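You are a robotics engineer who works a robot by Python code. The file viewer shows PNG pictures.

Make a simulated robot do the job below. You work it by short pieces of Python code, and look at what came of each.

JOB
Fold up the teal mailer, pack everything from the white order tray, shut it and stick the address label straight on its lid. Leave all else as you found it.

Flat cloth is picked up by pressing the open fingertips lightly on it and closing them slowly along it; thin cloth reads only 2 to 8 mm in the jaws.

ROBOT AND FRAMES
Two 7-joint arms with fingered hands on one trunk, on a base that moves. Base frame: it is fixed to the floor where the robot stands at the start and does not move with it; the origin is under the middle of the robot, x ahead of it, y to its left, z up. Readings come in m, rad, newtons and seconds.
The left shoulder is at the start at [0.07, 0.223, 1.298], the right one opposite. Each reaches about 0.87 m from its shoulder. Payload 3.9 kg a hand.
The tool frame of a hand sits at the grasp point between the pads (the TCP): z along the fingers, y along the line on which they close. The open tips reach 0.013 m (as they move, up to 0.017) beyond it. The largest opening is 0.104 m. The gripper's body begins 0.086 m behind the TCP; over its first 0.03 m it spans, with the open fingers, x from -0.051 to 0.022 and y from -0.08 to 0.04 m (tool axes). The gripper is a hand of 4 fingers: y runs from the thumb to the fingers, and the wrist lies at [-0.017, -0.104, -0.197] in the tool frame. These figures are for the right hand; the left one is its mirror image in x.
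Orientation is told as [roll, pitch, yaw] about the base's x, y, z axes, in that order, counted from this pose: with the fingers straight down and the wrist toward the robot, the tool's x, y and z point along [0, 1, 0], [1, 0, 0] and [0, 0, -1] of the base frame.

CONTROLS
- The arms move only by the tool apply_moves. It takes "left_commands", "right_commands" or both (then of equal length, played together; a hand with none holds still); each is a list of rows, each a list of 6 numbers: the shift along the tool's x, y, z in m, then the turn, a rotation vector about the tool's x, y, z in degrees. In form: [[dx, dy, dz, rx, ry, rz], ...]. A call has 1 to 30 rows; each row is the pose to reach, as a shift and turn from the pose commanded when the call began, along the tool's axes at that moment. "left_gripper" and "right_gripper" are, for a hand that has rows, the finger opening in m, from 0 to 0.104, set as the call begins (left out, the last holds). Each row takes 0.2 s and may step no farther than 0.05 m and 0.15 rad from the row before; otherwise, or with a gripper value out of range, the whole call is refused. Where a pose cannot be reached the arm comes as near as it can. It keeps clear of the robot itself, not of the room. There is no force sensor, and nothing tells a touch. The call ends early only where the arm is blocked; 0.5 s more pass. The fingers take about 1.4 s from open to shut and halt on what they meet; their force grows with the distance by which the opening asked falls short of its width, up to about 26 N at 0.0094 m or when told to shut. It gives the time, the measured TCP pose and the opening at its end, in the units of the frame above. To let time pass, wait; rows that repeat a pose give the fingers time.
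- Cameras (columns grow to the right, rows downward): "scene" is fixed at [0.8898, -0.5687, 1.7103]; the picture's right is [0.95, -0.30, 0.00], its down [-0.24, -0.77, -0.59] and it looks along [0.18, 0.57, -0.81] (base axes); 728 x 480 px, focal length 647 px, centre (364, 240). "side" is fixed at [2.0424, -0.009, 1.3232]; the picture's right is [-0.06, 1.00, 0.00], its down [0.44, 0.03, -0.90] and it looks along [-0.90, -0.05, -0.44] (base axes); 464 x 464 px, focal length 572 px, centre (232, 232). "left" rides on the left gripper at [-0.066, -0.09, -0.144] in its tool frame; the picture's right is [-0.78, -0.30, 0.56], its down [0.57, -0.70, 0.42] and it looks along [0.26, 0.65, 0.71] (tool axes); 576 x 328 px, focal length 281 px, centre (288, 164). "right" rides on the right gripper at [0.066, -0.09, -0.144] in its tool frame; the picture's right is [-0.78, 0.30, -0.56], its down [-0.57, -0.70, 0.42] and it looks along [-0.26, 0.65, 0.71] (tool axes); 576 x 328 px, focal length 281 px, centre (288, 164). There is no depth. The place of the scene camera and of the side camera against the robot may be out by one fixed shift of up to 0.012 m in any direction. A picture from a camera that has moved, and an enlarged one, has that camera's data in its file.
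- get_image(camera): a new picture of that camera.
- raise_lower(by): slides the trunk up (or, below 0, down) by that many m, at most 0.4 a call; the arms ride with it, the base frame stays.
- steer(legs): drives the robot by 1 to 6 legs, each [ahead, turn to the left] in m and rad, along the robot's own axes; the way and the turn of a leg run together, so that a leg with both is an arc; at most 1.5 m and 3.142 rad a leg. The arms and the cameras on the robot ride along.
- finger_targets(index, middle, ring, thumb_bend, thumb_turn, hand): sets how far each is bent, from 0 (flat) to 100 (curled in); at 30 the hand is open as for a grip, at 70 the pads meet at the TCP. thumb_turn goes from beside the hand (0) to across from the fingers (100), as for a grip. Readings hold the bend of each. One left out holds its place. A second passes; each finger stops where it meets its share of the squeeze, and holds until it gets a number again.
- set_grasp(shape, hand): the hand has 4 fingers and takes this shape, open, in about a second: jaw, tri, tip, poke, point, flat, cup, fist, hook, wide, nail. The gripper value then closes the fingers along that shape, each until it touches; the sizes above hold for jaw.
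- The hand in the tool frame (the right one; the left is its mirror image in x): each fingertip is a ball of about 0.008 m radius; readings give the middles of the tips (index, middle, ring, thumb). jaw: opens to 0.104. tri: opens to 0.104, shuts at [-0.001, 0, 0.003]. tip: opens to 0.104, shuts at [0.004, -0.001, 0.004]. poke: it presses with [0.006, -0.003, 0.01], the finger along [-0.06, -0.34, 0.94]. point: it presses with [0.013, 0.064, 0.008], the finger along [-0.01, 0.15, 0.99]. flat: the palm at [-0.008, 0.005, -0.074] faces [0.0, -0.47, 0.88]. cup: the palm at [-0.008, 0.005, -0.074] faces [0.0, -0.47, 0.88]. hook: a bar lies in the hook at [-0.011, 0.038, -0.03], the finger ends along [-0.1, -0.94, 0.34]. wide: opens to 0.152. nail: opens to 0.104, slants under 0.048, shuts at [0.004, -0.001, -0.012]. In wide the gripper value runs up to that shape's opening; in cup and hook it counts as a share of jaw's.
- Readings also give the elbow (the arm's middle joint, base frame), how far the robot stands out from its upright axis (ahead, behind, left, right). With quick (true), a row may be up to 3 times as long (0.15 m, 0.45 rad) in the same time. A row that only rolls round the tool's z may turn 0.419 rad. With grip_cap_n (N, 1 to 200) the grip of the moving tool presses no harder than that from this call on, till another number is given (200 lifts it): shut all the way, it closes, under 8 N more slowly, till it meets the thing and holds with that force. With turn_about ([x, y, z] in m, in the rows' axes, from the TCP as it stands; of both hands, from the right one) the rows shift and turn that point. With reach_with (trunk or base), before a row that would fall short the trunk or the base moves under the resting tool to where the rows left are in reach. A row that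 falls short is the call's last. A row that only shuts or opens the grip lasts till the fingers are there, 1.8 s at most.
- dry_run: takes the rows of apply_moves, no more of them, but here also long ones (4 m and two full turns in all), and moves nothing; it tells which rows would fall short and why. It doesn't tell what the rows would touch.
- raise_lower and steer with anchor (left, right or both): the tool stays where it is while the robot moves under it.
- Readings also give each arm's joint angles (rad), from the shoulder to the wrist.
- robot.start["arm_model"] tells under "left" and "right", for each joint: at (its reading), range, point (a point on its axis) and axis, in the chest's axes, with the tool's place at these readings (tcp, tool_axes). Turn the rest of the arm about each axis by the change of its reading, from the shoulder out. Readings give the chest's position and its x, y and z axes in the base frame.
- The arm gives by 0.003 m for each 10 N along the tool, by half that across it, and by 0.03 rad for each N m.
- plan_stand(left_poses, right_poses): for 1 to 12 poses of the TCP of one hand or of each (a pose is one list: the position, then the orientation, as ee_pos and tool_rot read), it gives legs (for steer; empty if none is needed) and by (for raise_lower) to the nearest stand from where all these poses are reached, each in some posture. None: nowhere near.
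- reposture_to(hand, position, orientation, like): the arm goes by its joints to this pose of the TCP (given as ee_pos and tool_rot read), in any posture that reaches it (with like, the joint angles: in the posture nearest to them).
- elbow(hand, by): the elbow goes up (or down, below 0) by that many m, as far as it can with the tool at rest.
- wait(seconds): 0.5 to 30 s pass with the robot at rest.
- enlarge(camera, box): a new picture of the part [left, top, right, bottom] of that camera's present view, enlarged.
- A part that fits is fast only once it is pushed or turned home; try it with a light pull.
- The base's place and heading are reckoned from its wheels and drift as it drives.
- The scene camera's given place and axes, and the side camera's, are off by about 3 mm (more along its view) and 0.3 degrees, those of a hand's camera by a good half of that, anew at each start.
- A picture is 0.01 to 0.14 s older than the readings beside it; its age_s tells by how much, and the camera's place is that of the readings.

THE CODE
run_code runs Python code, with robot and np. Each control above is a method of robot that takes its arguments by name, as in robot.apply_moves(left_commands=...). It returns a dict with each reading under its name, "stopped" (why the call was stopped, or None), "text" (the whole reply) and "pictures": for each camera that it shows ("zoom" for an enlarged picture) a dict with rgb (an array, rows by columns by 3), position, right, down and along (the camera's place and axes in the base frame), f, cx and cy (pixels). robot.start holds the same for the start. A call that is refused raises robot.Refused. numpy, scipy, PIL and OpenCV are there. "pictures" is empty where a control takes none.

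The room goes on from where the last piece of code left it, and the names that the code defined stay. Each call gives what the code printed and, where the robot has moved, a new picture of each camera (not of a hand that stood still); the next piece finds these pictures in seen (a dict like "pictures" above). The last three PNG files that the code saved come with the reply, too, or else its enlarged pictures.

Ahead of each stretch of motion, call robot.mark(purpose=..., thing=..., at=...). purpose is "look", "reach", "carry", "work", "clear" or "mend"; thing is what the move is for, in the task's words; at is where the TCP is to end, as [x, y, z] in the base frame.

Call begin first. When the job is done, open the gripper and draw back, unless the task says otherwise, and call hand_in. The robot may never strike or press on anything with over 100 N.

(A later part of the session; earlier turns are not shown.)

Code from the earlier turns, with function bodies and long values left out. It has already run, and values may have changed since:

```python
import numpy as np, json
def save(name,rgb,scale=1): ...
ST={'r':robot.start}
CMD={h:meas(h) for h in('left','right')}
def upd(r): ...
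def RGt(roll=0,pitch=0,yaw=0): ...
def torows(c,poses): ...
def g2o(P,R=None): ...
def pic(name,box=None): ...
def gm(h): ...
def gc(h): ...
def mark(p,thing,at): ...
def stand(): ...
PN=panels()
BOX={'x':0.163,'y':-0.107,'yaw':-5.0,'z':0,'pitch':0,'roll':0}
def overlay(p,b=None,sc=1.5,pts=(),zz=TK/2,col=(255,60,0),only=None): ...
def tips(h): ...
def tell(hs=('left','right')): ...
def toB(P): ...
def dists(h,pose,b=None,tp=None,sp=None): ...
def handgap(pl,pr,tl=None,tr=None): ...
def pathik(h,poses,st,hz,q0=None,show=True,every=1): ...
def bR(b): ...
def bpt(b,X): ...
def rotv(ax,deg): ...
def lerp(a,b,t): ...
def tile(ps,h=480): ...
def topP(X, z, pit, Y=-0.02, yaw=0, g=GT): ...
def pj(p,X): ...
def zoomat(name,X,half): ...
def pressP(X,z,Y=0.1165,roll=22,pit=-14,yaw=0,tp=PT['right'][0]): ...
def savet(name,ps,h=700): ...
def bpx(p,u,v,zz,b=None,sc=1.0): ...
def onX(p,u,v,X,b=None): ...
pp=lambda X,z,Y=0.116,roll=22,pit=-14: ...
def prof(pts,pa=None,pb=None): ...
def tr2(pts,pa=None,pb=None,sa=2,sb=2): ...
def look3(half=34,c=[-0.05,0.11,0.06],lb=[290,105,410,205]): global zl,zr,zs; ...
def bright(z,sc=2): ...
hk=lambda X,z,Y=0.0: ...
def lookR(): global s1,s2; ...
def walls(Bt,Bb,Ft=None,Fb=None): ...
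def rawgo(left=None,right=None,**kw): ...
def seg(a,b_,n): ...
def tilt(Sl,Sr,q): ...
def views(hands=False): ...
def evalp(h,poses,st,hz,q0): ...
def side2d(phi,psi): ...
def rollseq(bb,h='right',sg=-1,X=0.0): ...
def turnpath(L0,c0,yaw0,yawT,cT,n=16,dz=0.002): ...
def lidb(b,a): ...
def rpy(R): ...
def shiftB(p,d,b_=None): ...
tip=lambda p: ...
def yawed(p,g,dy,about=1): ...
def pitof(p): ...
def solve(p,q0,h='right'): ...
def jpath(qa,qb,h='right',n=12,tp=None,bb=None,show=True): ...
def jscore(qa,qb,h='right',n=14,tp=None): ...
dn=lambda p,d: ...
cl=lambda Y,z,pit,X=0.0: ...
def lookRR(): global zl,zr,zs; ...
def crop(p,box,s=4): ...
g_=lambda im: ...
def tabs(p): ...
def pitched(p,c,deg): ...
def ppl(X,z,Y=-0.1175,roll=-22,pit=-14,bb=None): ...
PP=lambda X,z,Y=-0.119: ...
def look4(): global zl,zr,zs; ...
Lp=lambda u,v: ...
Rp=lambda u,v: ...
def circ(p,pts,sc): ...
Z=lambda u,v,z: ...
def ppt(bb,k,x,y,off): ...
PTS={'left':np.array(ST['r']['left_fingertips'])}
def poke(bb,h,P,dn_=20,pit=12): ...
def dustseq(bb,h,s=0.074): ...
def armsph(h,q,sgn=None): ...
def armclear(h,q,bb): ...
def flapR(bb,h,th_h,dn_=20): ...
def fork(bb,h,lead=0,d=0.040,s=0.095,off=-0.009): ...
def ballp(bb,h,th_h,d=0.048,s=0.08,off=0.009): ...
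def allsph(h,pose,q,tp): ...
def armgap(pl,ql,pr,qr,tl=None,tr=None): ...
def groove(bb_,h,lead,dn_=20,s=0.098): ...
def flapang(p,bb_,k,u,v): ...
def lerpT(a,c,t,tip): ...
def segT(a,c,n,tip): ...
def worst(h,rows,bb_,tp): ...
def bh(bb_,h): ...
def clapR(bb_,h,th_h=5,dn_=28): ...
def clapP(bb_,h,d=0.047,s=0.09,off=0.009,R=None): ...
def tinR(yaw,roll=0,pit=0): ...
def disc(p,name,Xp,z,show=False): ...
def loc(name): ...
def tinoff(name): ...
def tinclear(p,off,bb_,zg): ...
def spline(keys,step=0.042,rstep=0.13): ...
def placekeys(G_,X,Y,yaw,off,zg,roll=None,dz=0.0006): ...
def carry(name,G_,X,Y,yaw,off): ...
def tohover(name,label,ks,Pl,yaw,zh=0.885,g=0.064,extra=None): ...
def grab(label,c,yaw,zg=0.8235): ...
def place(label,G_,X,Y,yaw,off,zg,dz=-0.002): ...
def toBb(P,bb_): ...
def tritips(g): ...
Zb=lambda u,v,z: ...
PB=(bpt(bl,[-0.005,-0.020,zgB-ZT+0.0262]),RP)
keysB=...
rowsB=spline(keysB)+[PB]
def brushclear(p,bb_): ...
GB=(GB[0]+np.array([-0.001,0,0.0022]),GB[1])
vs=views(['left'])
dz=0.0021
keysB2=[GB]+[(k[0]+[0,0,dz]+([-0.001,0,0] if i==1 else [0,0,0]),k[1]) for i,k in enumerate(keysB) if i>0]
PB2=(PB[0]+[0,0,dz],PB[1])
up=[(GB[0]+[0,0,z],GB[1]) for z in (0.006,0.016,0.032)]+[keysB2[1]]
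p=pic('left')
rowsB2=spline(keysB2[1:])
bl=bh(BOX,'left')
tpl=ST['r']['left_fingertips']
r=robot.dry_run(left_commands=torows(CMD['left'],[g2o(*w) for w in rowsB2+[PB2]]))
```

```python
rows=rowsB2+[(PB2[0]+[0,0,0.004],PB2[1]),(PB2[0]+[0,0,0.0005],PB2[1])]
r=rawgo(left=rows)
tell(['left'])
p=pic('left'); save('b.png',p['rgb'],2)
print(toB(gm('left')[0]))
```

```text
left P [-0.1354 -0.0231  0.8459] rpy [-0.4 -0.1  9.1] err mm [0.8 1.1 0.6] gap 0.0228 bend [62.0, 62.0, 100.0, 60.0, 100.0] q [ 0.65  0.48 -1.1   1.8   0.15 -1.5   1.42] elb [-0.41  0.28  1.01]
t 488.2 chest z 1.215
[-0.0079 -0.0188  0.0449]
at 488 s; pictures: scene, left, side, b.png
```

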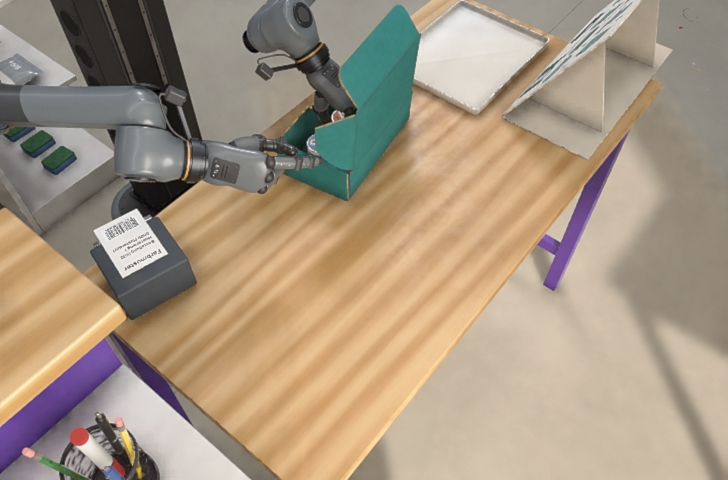

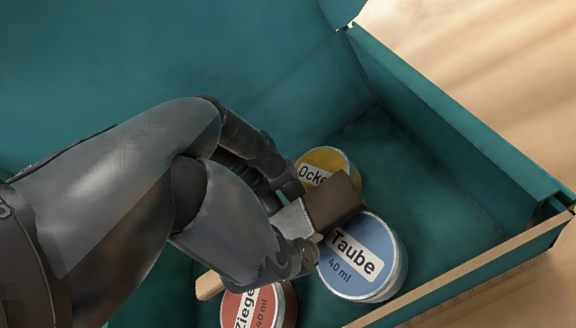

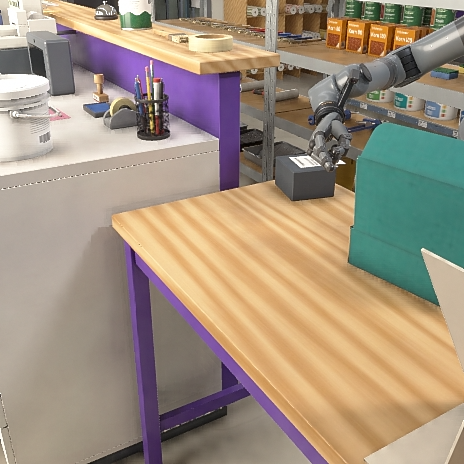

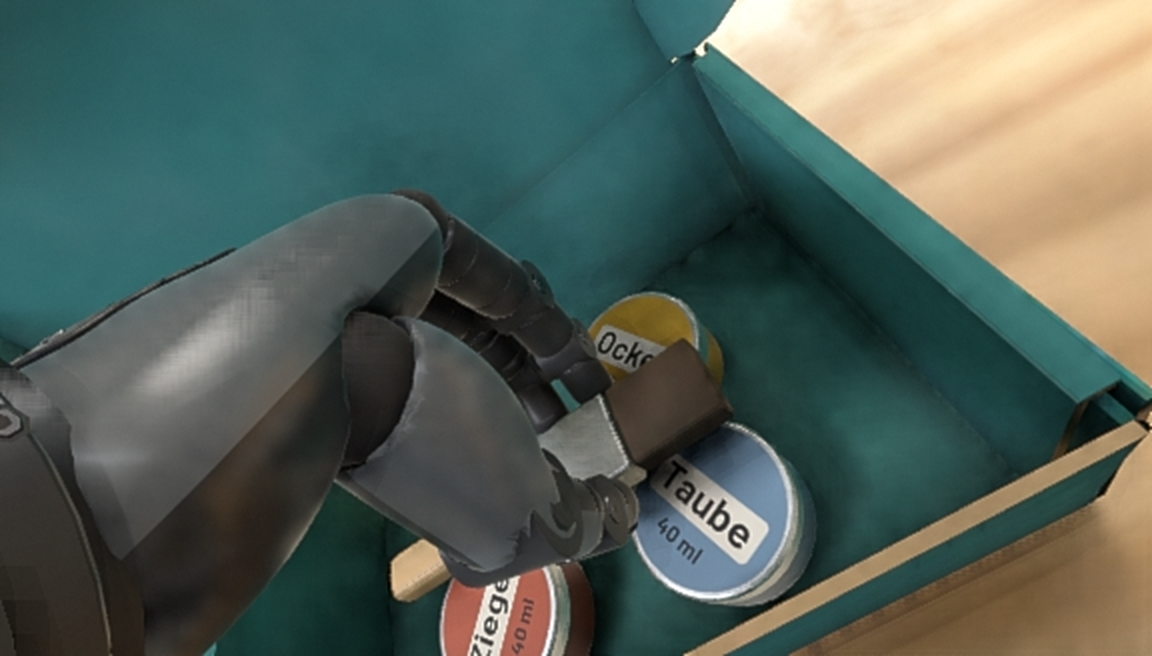

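```python
for k in ['lid','dL','tuck','F']: print(k,PN[k][1],np.round(PN[k][2],3).tolist())
bl=bh(BOX,'left'); br=bh(BOX,'right')
PKL=clapP(bl,'left',d=0.06,off=0.055); PKR=gc('right')
print('park L',np.round(PKL[0],3),np.degrees(rpy(PKL[1])).round(1),toB(PKL[0]))
c0=gc('left')
def Rl(roll,yaw=0,pit=0): return bR(bl)@rotv([1,0,0],roll)@RGt(0,pit,yaw)
keys=[c0,(c0[0]+[0,0,0.035],c0[1]),(bpt(bl,[-0.035,-0.005,0.115]),Rl(-4)),(bpt(bl,[-0.062,0.07,0.135]),Rl(-20)),(bpt(bl,[-0.058,0.15,0.15]),Rl(-40)),(bpt(bl,[-0.02,0.198,0.158]),lerp((c0[0],Rl(-55)),PKL,0.5)[1]),PKL]
rowsL=spline(keys)
print(len(rowsL))
print(worst('left',rowsL,bl,tritips(0.04)))
print(worst('left',rowsL[-2:],bl,PTS['left']))
o=pathik('left',rowsL,stand(),ST['r']['chest position'][2],every=2)
print([armclear('left',x[0],bl) for x in o[::2]])
```

```text
lid ((0.1476, 0), (0, -1)) [[0.148, -0.113], [0.148, 0.113], [0.289, 0.113], [0.289, -0.113]]
dL ((0, 0.113), (1, 0)) [[0.15, 0.113], [0.154, 0.13], [0.173, 0.155], [0.21, 0.179], [0.258, 0.179], [0.281, 0.113]]
tuck ((0.28859999999999997, 0), (0, -1)) [[0.289, -0.108], [0.289, 0.108], [0.337, 0.108], [0.351, 0.103], [0.357, 0.088], [0.357, -0.088], [0.351, -0.103], [0.337, -0.108]]
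F ((-0.0723, 0), (0, 1)) [[-0.072, -0.122], [-0.072, 0.122], [-0.148, 0.122], [-0.148, 0.011], [-0.138, 0.0], [-0.148, -0.011], [-0.148, -0.122]]
park L [-0.165  0.187  0.961] [-61.7   3.1  14.6] [-0.0019  0.1929  0.16  ]
11
[(0.021, 'lid'), (0.028, 'F'), (0.037, 'F'), (0.046, 'F'), (0.047, 'sL'), (0.031, 'dL'), (0.031, 'dL'), (0.039, 'dL'), (0.041, 'dL'), (0.04, 'dL'), (0.027, 'dL')]
[(0.034, 'dL'), (0.045, 'dL')]
l 0 [-0.136 -0.024  0.883] e 0.0000 q [ 0.68  0.5  -1.07  1.88  0.2  -1.59  1.41] mg 0.42(6) elb [-0.4   0.28  1.02] wr [-0.24 -0.02  1.08]
l 2 [-0.185  0.003  0.925] e 0.0000 q [ 0.52  0.66 -0.96  2.2   0.2  -1.58  1.45] mg 0.31(4) elb [-0.45  0.33  1.02] wr [-0.3   0.03  1.12]
l 4 [-0.21   0.067  0.939] e 0.0000 q [ 0.16  0.89 -0.67  2.42  0.28 -1.27  1.41] mg 0.09(4) elb [-0.55  0.4   1.03] wr [-0.33  0.14  1.11]
l 6 [-0.216  0.122  0.949] e 0.0000 q [-0.19  1.01 -0.32  2.46  0.51 -0.89  1.31] mg 0.05(4) elb [-0.63  0.43  1.05] wr [-0.34  0.23  1.1 ]
l 8 [-0.208  0.171  0.955] e 0.0000 q [-0.37  1.1  -0.1   2.38  0.89 -0.56  1.16] mg 0.13(4) elb [-0.66  0.44  1.09] wr [-0.34  0.31  1.07]
l 10 [-0.165  0.187  0.961] e 0.0000 q [-0.26  1.08 -0.12  2.22  1.15 -0.43  1.1 ] mg 0.29(4) elb [-0.64  0.44  1.08] wr [-0.31  0.34  1.04]
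[('tuck', 0, 0.11), ('tuck', 0, 0.157), ('dL', 0, 0.186), ('dL', 0, 0.203), ('tray', 0, 0.219), ('tray', 0, 0.181)]
at 488 s; pictures: none, as the robot has not moved
```

```python
keys=[c0,(c0[0]+[0,0,0.035],c0[1]),(bpt(bl,[-0.028,-0.005,0.112]),Rl(-4)),(bpt(bl,[-0.052,0.07,0.130]),Rl(-20)),(bpt(bl,[-0.05,0.15,0.147]),Rl(-40)),(bpt(bl,[-0.02,0.198,0.158]),lerp((c0[0],Rl(-55)),PKL,0.5)[1]),PKL]
rowsL=spline(keys)
print(worst('left',rowsL,bl,tritips(0.04)))
r=robot.dry_run(left_commands=torows(CMD['left'],[g2o(*w) for w in rowsL])); print(r['text'][:200])
if 'every row' in r['text']:
    mark('clear','brush',keys[2][0])
    r=rawgo(left=[c0],left_gripper=0.04)
    r=rawgo(left=rowsL[:2])
    p1=pic('left'); save('b.png',p1['rgb'],2)
    print(ST['r']['left_finger_gap'])
    mark('reach','mailer dust flap (left)',PKL[0])
    r=rawgo(left=rowsL[2:],grip_cap_n=200)
    upd(robot.set_grasp(shape='point',hand='left'))
    tell()
    print(ST['r']['left_fingertips'])
```

```text
[(0.021, 'lid'), (0.03, 'F'), (0.034, 'F'), (0.04, 'F'), (0.04, 'dL'), (0.021, 'dL'), (0.024, 'dL'), (0.032, 'dL'), (0.038, 'dL'), (0.039, 'dL'), (0.027, 'dL')]
every row is in reach
left fingertips at the last pose, as now bent (base frame): [[1.305, 0.418, 0.965], [1.31, 0.425, 0.948], [1.337, 0.493, 0.965], [1.276, 0.448, 0.96]]
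0.0395
left P [-0.161   0.1874  0.96  ] rpy [-62.2   3.2  14.4] err mm [ 3.6  0.7 -1. ] gap 0.0001 bend [28.0, 98.0, 96.0, 94.0, 84.0] q [-0.22  1.19 -0.19  2.2   1.17 -0.33  1.16] elb [-0.63  0.45  1.1 ]
right P [-0.1051 -0.1947  0.9596] rpy [61.6  3.2  4.3] err mm [ 1.3 -0.1 -1.7] gap 0.0 bend [29.0, 100.0, 100.0, 99.0, 87.0] q [ 0.23  1.   -0.34  1.9   1.67 -0.67  0.59] elb [-0.53 -0.49  1.06]
t 494.5 chest z 1.2135
[[-0.0132, 0.0644, -0.0014], [0.0102, -0.0074, -0.0547], [0.03, -0.01, -0.0552], [-0.0198, 0.0339, -0.0268]]
at 495 s; pictures: scene, left, side, b.png
```

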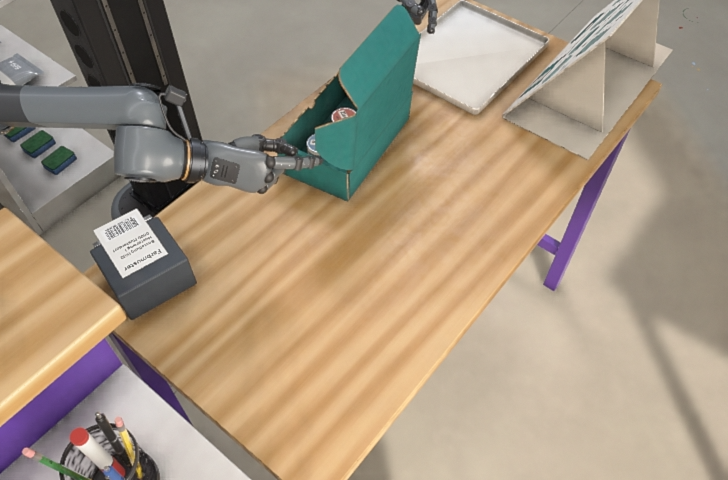

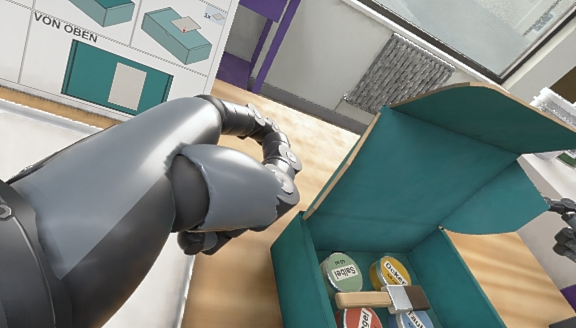

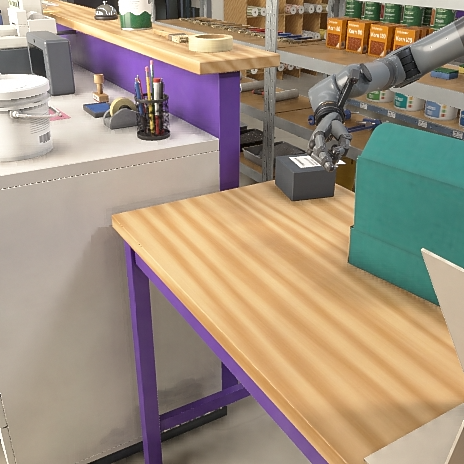

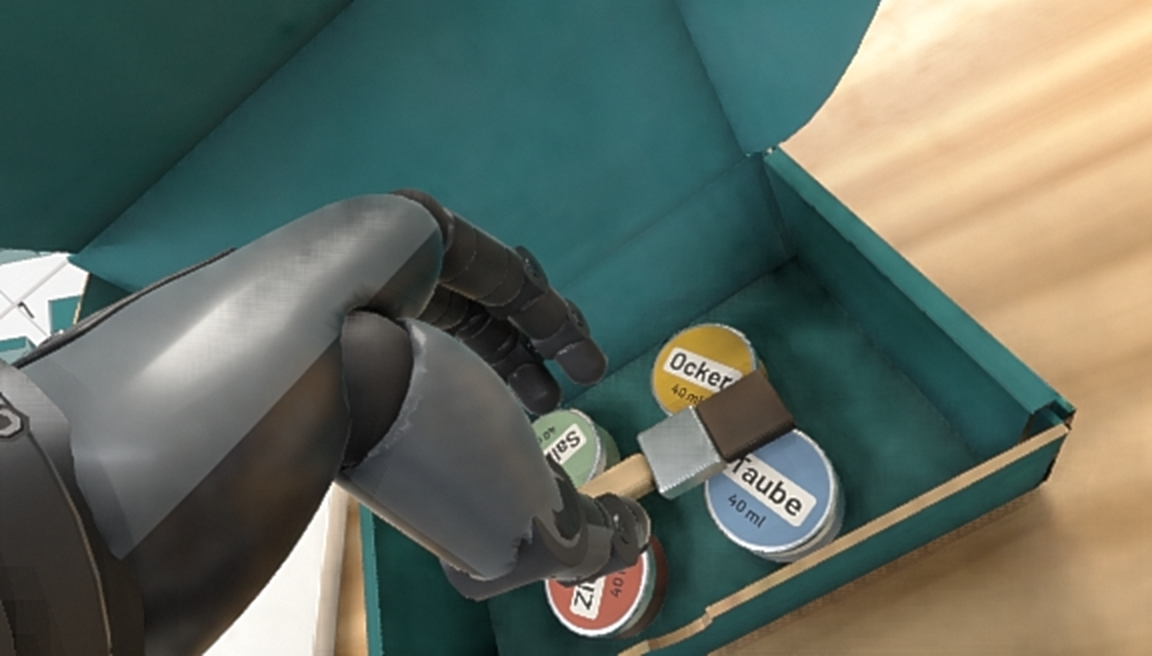

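```python
bl=bh(BOX,'left'); br=bh(BOX,'right')
pl_=pic('left'); pr_=pic('right')
pl2=pic('left',[200,20,576,328]); pr2=pic('right',[0,20,376,328])
save('a.png',overlay(pl2,bl,sc=1200/pl2['rgb'].shape[1]))
save('b.png',overlay(pr2,br,sc=1200/pr2['rgb'].shape[1]))
savet('c.png',[pic('scene',[400,0,560,120]),pic('left',[40,20,240,140])],600)
print(pl2['rgb'].shape)
```

```text
(328, 576, 3)
at 495 s; pictures: a.png, b.png, c.png
```

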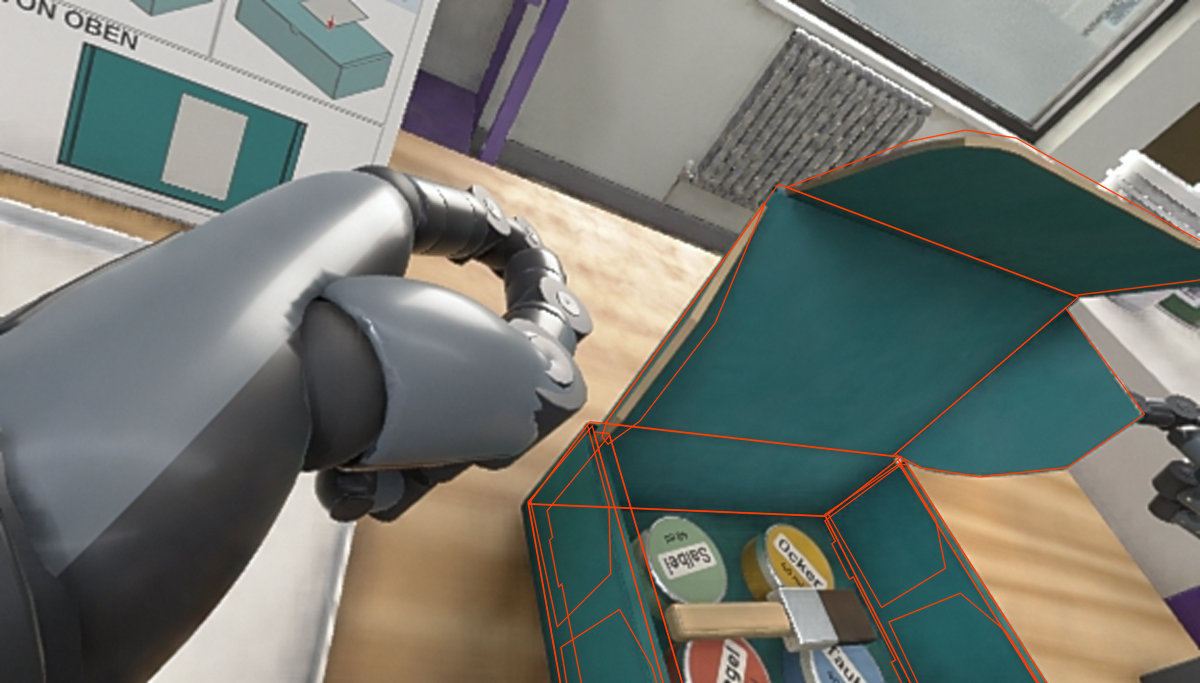

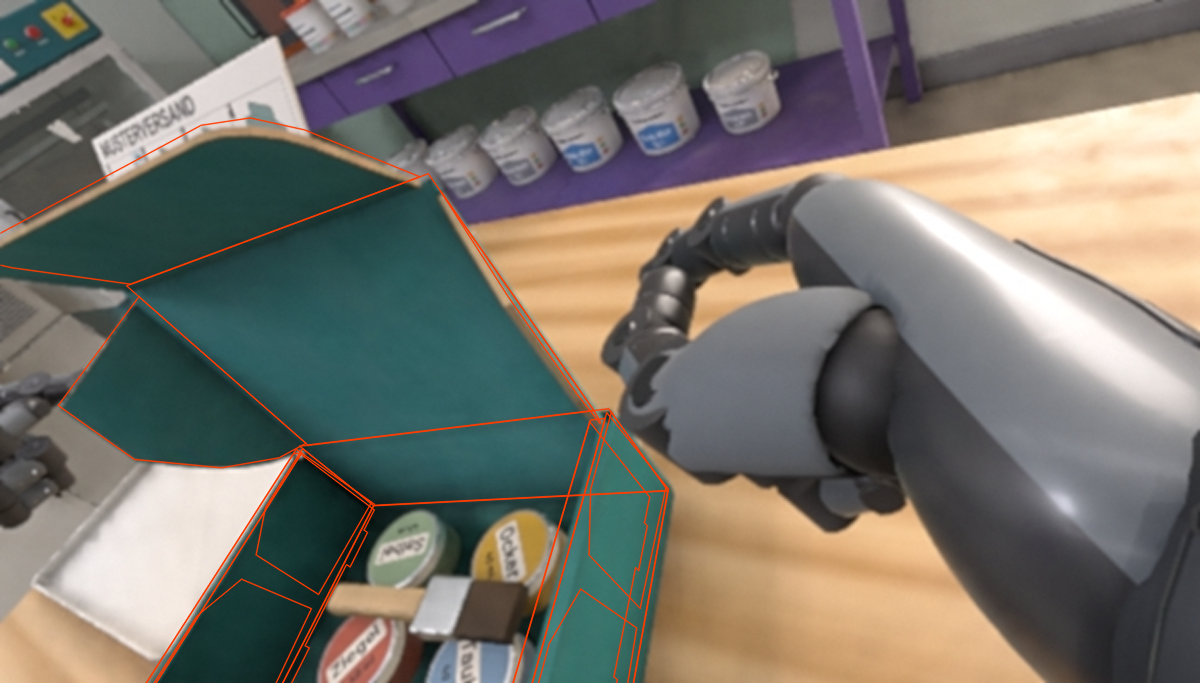

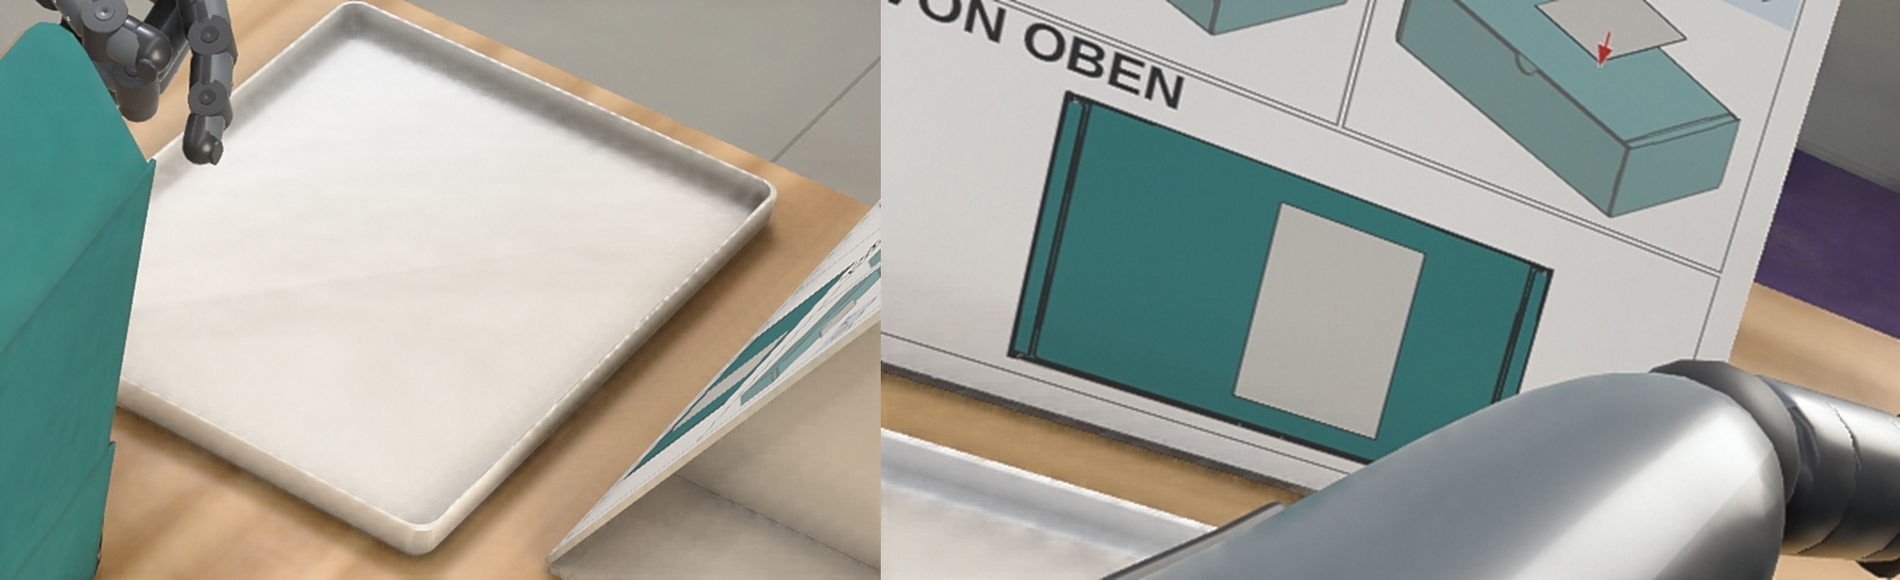

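```python
BOX.update(dL=53,dR=50,tuck=46)
def cst(h,th,lid):
    bb=dict(bh(BOX,h),dL=th,dR=th,lid=lid); return bb
def cpose(h,th,lid,off=0.0092,s=0.098):
    d=0.050-0.008*np.radians(th-52); return clapP(cst(h,th,lid),h,d=d,s=s,off=off,R=RC[h])
RC={h:clapR(bh(BOX,h),h) for h in ('left','right')}
seqA=[(52,-2,0.030),(52,-2,0.014),(58,-2,0.0092),(68,-1.5,0.0092),(78,-0.5,0.0092),(88,1,0.0092),(96,3,0.0092),(100,5,0.0092)]
seqB=[(100,l,0.0092) for l in (11,18,26,34,42,49,55,59)]
for h in ('left','right'):
    print(h)
    for th,lid,off in seqA+seqB:
        p=cpose(h,th,lid,off); n,ds=dists(h,p,cst(h,th,lid),PTS[h])
        k='dL' if h=='left' else 'dR'
        m=np.array([x not in('idxT','idx3') for x in n]); 
        oth=min((float(d.min()),kk,n[int(d.argmin())]) for kk,d in ds.items() if kk!=k)
        print(th,lid,np.round(toBb(p[0]+p[1]@PTS[h][0],bh(BOX,h)),3),'flap other parts %.3f'%ds[k][m].min(),'others %.3f %s %s'%oth)
L=[cpose('left',*x) for x in seqA+seqB]; R_=[cpose('right',*x) for x in seqA+seqB]
r=robot.dry_run(left_commands=torows(CMD['left'],[g2o(*w) for w in L]),right_commands=torows(CMD['right'],[g2o(*w) for w in R_])); print(r['text'][:300])
o=pathik('left',L,stand(),ST['r']['chest position'][2],every=5);o=pathik('right',R_,stand(),ST['r']['chest position'][2],every=5)
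```

```text
left
52 -2 [0.064 0.167 0.177] flap other parts 0.022 others 0.050 lid idxT
52 -2 [0.055 0.155 0.177] flap other parts 0.014 others 0.043 lid idxT
58 -2 [0.049 0.147 0.178] flap other parts 0.010 others 0.041 lid idxT
68 -1.5 [0.044 0.139 0.178] flap other parts 0.012 others 0.039 lid idxT
78 -0.5 [0.039 0.132 0.178] flap other parts 0.013 others 0.038 lid idxT
88 1 [0.036 0.124 0.177] flap other parts 0.014 others 0.036 lid idxT
96 3 [0.032 0.118 0.175] flap other parts 0.014 others 0.035 lid idxT
100 5 [0.029 0.115 0.174] flap other parts 0.014 others 0.035 lid idxT
100 11 [0.019 0.115 0.168] flap other parts 0.014 others 0.035 lid idxT
100 18 [0.008 0.115 0.16 ] flap other parts 0.013 others 0.035 lid idxT
100 26 [-0.003  0.115  0.15 ] flap other parts 0.013 others 0.035 lid idx3
100 34 [-0.012  0.115  0.138] flap other parts 0.013 others 0.034 lid idx2
100 42 [-0.02   0.115  0.126] flap other parts 0.013 others 0.033 lid idx2
100 49 [-0.025  0.115  0.113] flap other parts 0.013 others 0.026 sL idxT
100 55 [-0.028  0.115  0.103] flap other parts 0.013 others 0.016 sL idxT
100 59 [-0.03   0.115  0.095] flap other parts 0.013 others 0.008 sL idxT
right
52 -2 [ 0.064 -0.167  0.177] flap other parts 0.023 others 0.050 lid idxT
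52 -2 [ 0.055 -0.155  0.177] flap other parts 0.014 others 0.043 lid idxT
58 -2 [ 0.049 -0.147  0.178] flap other parts 0.010 others 0.041 lid idxT
68 -1.5 [ 0.044 -0.139  0.178] flap other parts 0.012 others 0.039 lid idxT
78 -0.5 [ 0.039 -0.132  0.178] flap other parts 0.013 others 0.038 lid idxT
88 1 [ 0.036 -0.124  0.177] flap other parts 0.014 others 0.036 lid idxT
96 3 [ 0.032 -0.118  0.175] flap other parts 0.014 others 0.035 lid idxT
100 5 [ 0.029 -0.115  0.174] flap other parts 0.014 others 0.035 lid idxT
100 11 [ 0.019 -0.115  0.168] flap other parts 0.014 others 0.035 lid idxT
100 18 [ 0.008 -0.115  0.16 ] flap other parts 0.013 others 0.035 lid idxT
100 26 [-0.003 -0.115  0.15 ] flap other parts 0.013 others 0.035 lid idx3
100 34 [-0.012 -0.115  0.138] flap other parts 0.013 others 0.034 lid idx2
100 42 [-0.02  -0.115  0.126] flap other parts 0.013 others 0.033 lid idx2
100 49 [-0.025 -0.115  0.113] flap other parts 0.013 others 0.026 sR idxT
100 55 [-0.028 -0.115  0.103] flap other parts 0.013 others 0.016 sR idxT
100 59 [-0.03  -0.115  0.095] flap other parts 0.013 others 0.008 sR idxT
every row is in reach
left fingertips at the last pose, as now bent (base frame): [[1.219, 0.4, 0.897], [1.199, 0.49, 0.904], [1.202, 0.501, 0.888], [1.208, 0.434, 0.917]]
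right fingertips at the last pose, as now bent (base frame): [[1.06, 0.234, 0.897], [0.968, 0.245, 0.906], [0.956, 0.239, 0.892]
l 0 [-0.163  0.162  0.969] e 0.0000 q [-0.22  1.07 -0.19  2.26  0.97 -0.43  1.28] mg 0.25(4) elb [-0.63  0.44  1.07] wr [-0.31  0.31  1.05]
l 5 [-0.184  0.114  0.969] e 0.0000 q [-0.24  0.92 -0.27  2.35  0.69 -0.53  1.39] mg 0.17(4) elb [-0.64  0.41  1.03] wr [-0.33  0.26  1.05]
l 10 [-0.22   0.098  0.943] e 0.0000 q [-0.35  0.88 -0.33  2.38  0.53 -0.47  1.42] mg 0.13(4) elb [-0.68  0.4   1.03] wr [-0.36  0.25  1.03]
l 15 [-0.247  0.094  0.888] e 0.0000 q [-0.43  0.85 -0.44  2.3   0.38 -0.32  1.43] mg 0.21(4) elb [-0.7   0.39  1.03] wr [-0.39  0.24  0.97]
r 0 [-0.105 -0.169  0.97 ] e 0.0000 q [ 0.26  0.98 -0.38  1.94  1.57 -0.65  0.69] mg 0.57(4) elb [-0.52 -0.49  1.06] wr [-0.19 -0.36  1.05]
r 5 [-0.141 -0.131  0.97 ] e 0.0000 q [ 0.19  0.97 -0.43  2.1   1.34 -0.6   0.89] mg 0.41(4) elb [-0.54 -0.49  1.05] wr [-0.23 -0.32  1.05]
r 10 [-0.18  -0.128  0.943] e 0.0000 q [ 0.05  0.97 -0.43  2.19  1.26 -0.54  0.89] mg 0.33(4) elb [-0.57 -0.49  1.04] wr [-0.27 -0.32  1.03]
r 15 [-0.207 -0.132  0.888] e 0.0000 q [-0.04  0.96 -0.48  2.15  1.3  -0.45  0.73] mg 0.36(4) elb [-0.6  -0.49  1.04] wr [-0.29 -0.32  0.97]
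at 495 s; pictures: scene, side
```

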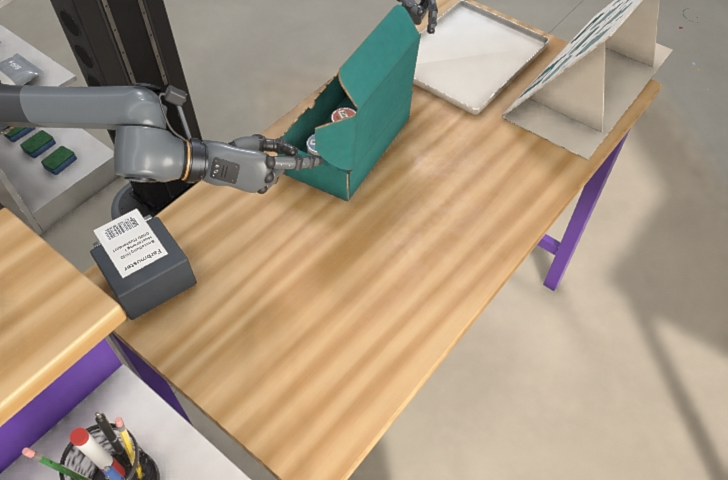

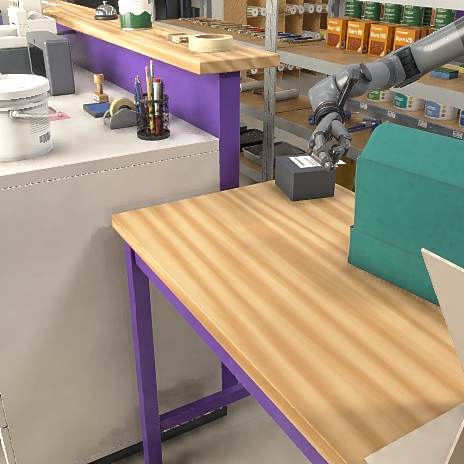

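```python
ERR={'left':np.array([0.003,0.0007,-0.0005]),'right':np.array([0.0015,0,-0.001])}
def comp(h,rows): return [(p[0]-ERR[h],p[1]) for p in rows]
LA=comp('left',[cpose('left',*x) for x in seqA]); RA=comp('right',[cpose('right',*x) for x in seqA])
mark('work','mailer dust flaps (fold in)',RA[-1][0])
r=rawgo(left=LA,right=RA)
tell()
for h in ('left','right'): print(h,toBb(tips(h)[0],bh(BOX,h)).round(4),ST['r'][h+'_fingertips'][0])
BOX.update(dL=100,dR=100,lid=5)
bl=bh(BOX,'left'); br=bh(BOX,'right')
pl_=pic('left'); pr_=pic('right')
save('a.png',overlay(pl_,bl,sc=2.2)); save('b.png',overlay(pr_,br,sc=2.2))
vs=views(); savet('c.png',[overlay(vs[0],BOX,1.5),overlay(vs[1],BOX,1.5)],700)
```

```text
left P [-0.1904  0.1039  0.9694] rpy [-62.2   3.2  14.6] err mm [1.7 1.  2.6] gap 0.0001 bend [29.0, 100.0, 100.0, 99.0, 88.0] q [-0.24  0.87 -0.28  2.36  0.66 -0.56  1.38] elb [-0.65  0.4   1.02]
right P [-0.1487 -0.1229  0.967 ] rpy [61.5  3.2  4.5] err mm [ 1.9 -0.3 -0.6] gap 0.0 bend [29.0, 100.0, 100.0, 99.0, 87.0] q [ 0.18  0.99 -0.46  2.13  1.28 -0.56  0.95] elb [-0.54 -0.49  1.05]
t 496.6 chest z 1.2135
left [0.0266 0.1146 0.1766] [-0.0131, 0.0629, -0.0003]
right [ 0.0296 -0.1152  0.1735] [0.0125, 0.0635, 0.0]
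at 497 s; pictures: scene, right, left, side, a.png, b.png, c.png
```

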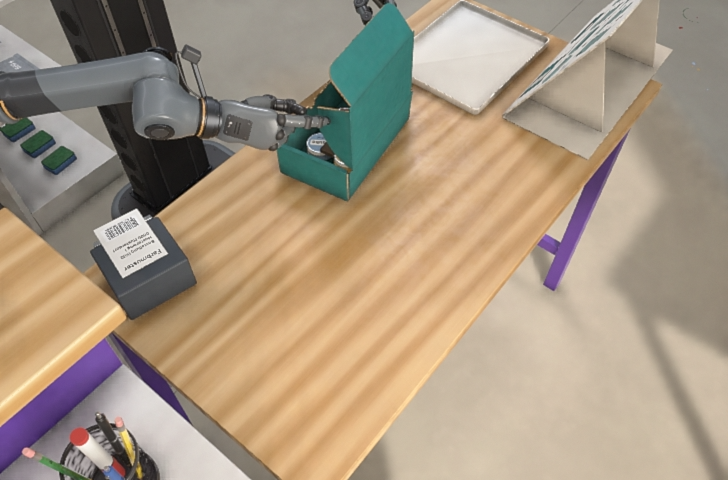

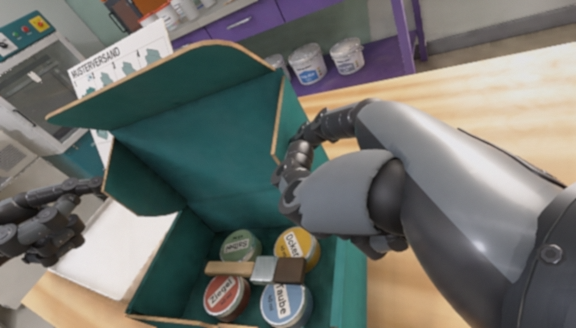

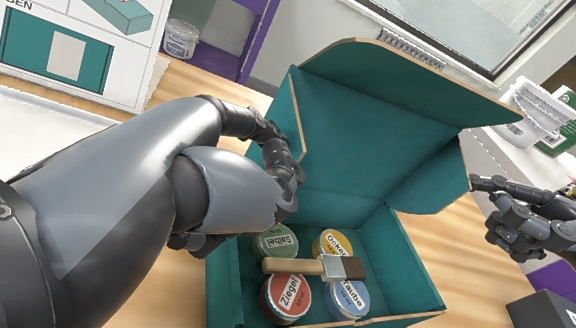

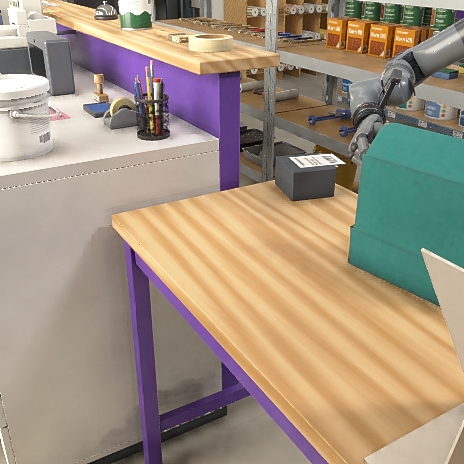

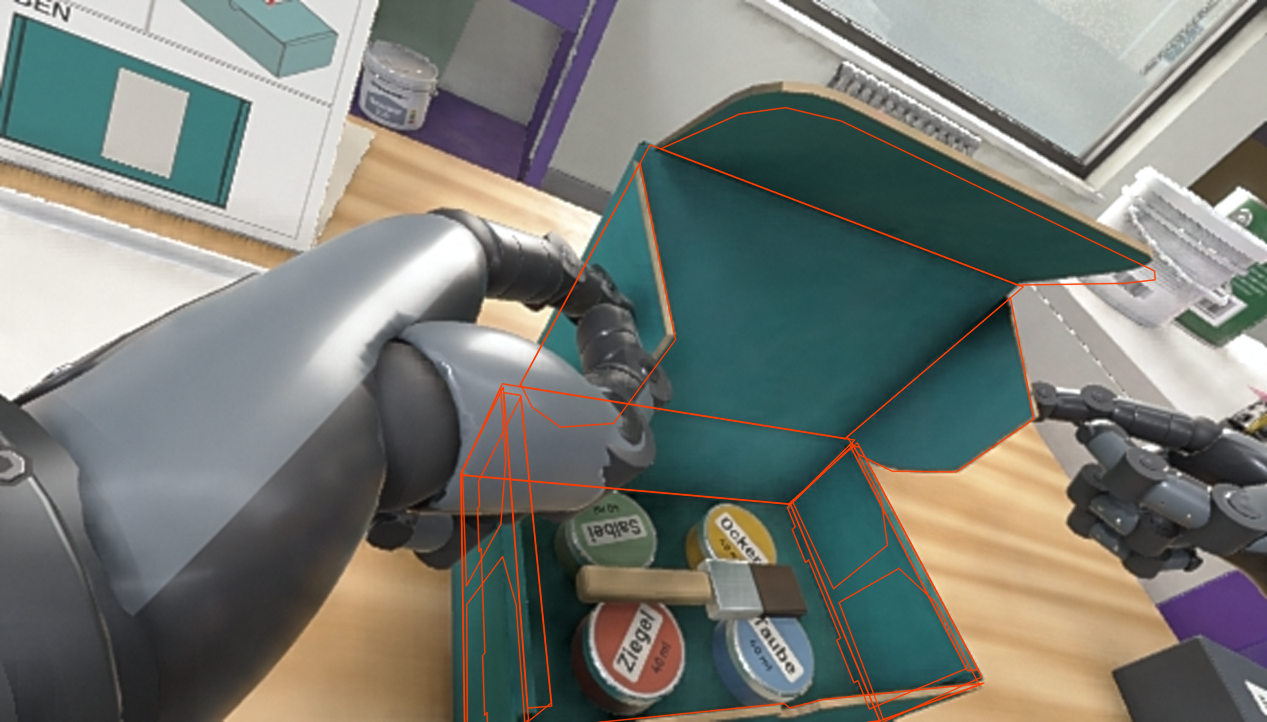

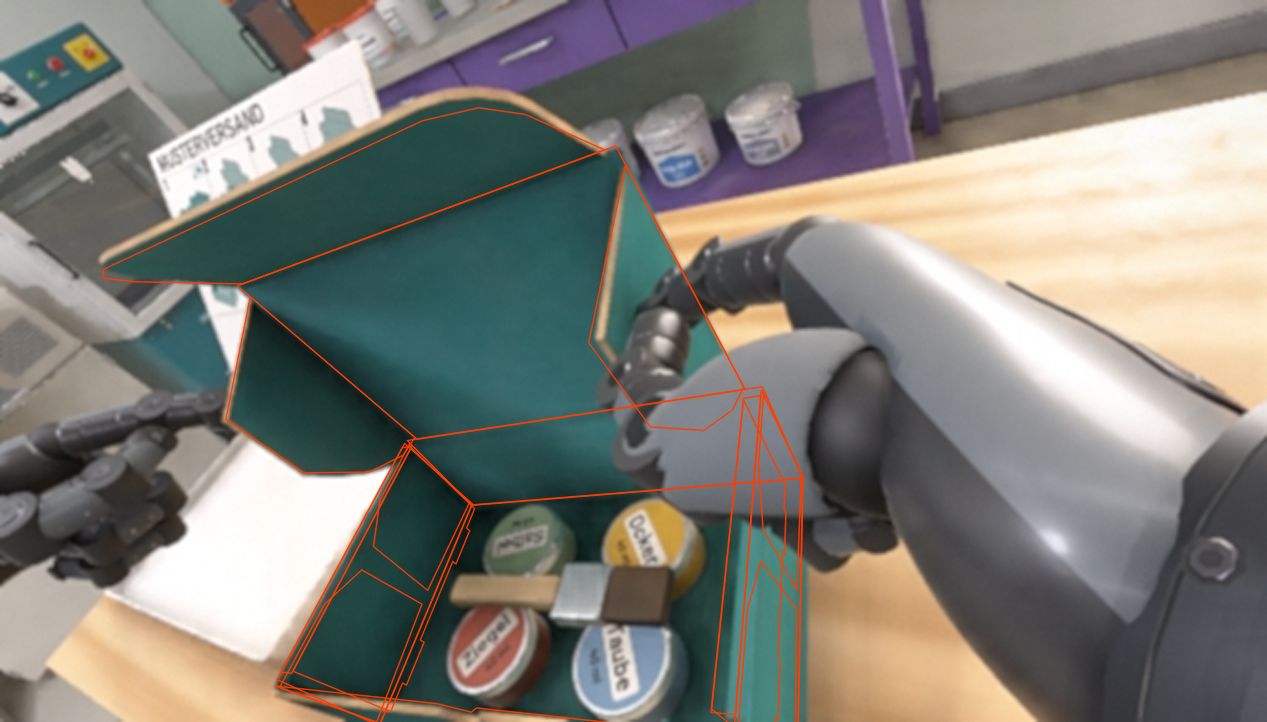

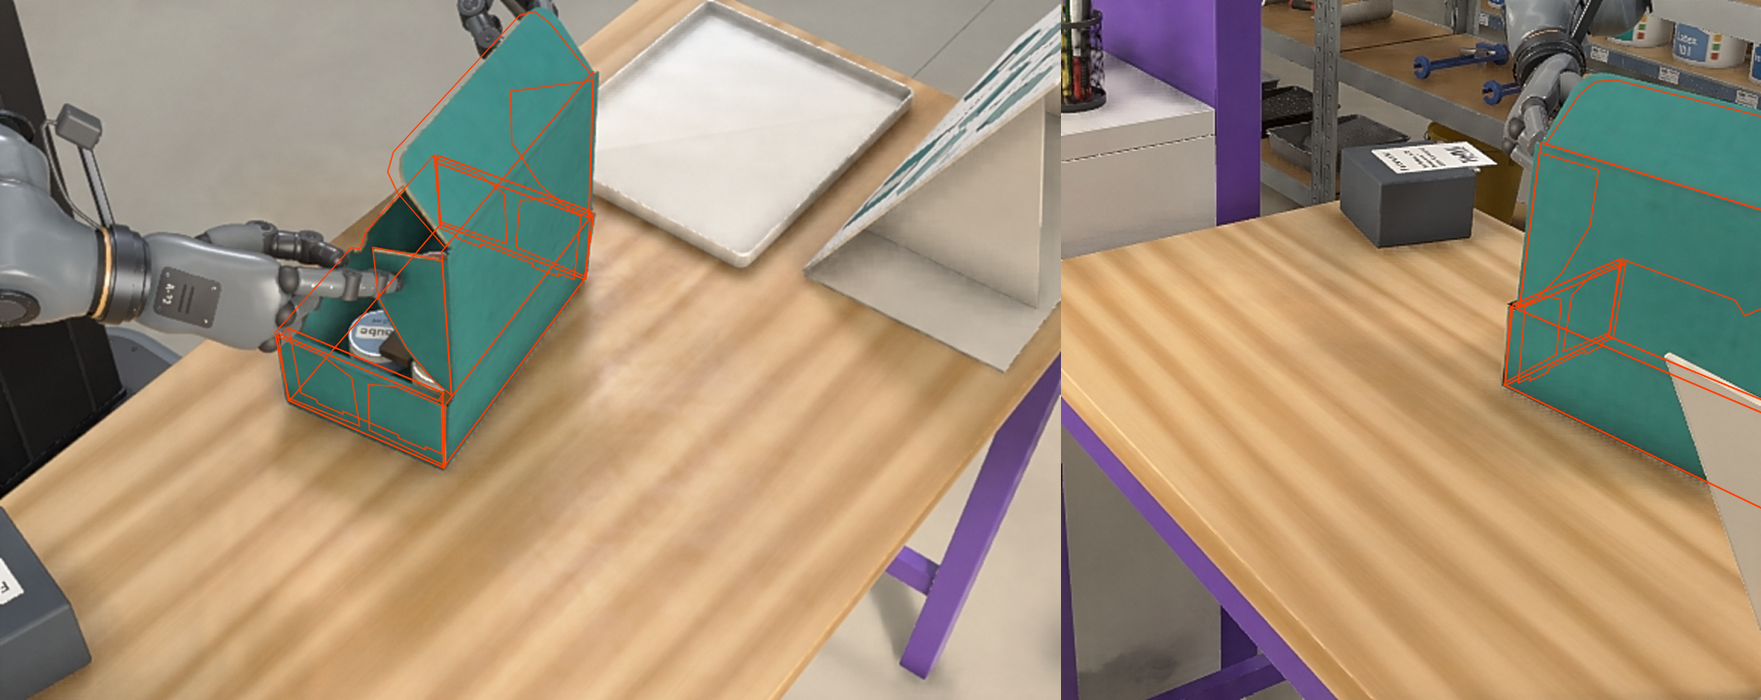

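```python
ERR={'left':np.array([0.0017,0.001,0.002]),'right':np.array([0.0018,0,-0.0006])}
seqB=[(100,l,0.0092) for l in (10,16,23,31,39,46,52,55)]
LB=comp('left',[cpose('left',*x) for x in seqB]); RB=comp('right',[cpose('right',*x) for x in seqB])
mark('work','mailer lid (dust flaps in)',RB[-1][0])
r=rawgo(left=LB,right=RB)
tell()
for h in ('left','right'): print(h,toBb(tips(h)[0],bh(BOX,h)).round(4),ST['r'][h+'_fingertips'][0])
BOX.update(dL=100,dR=100,lid=55,tuck=41)
bl=bh(BOX,'left'); br=bh(BOX,'right')
pl_=pic('left'); pr_=pic('right')
save('a.png',overlay(pl_,bl,sc=2.2)); save('b.png',overlay(pr_,br,sc=2.2))
vs=views(); savet('c.png',[overlay(vs[0],BOX,1.5),overlay(vs[1],BOX,1.5)],700)
```

```text
left P [-0.2456  0.0929  0.8942] rpy [-62.1   3.2  14.3] err mm [ 1.7 -0.1  0.8] gap 0.0001 bend [30.0, 100.0, 100.0, 99.0, 88.0] q [-0.44  0.78 -0.38  2.33  0.54 -0.39  1.25] elb [-0.71  0.38  1.02]
right P [-0.207  -0.1318  0.8981] rpy [61.6  3.2  4.7] err mm [0.4 0.3 1.8] gap 0.0 bend [29.0, 100.0, 100.0, 99.0, 87.0] q [-0.02  1.01 -0.5   2.17  1.28 -0.42  0.8 ] elb [-0.59 -0.5   1.05]
t 499.2 chest z 1.2135
left [-0.0305  0.1121  0.1013] [-0.0132, 0.0621, 0.0002]
right [-0.0297 -0.114   0.1051] [0.013, 0.0631, -0.0002]
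at 499 s; pictures: scene, right, left, side, a.png, b.png, c.png
```

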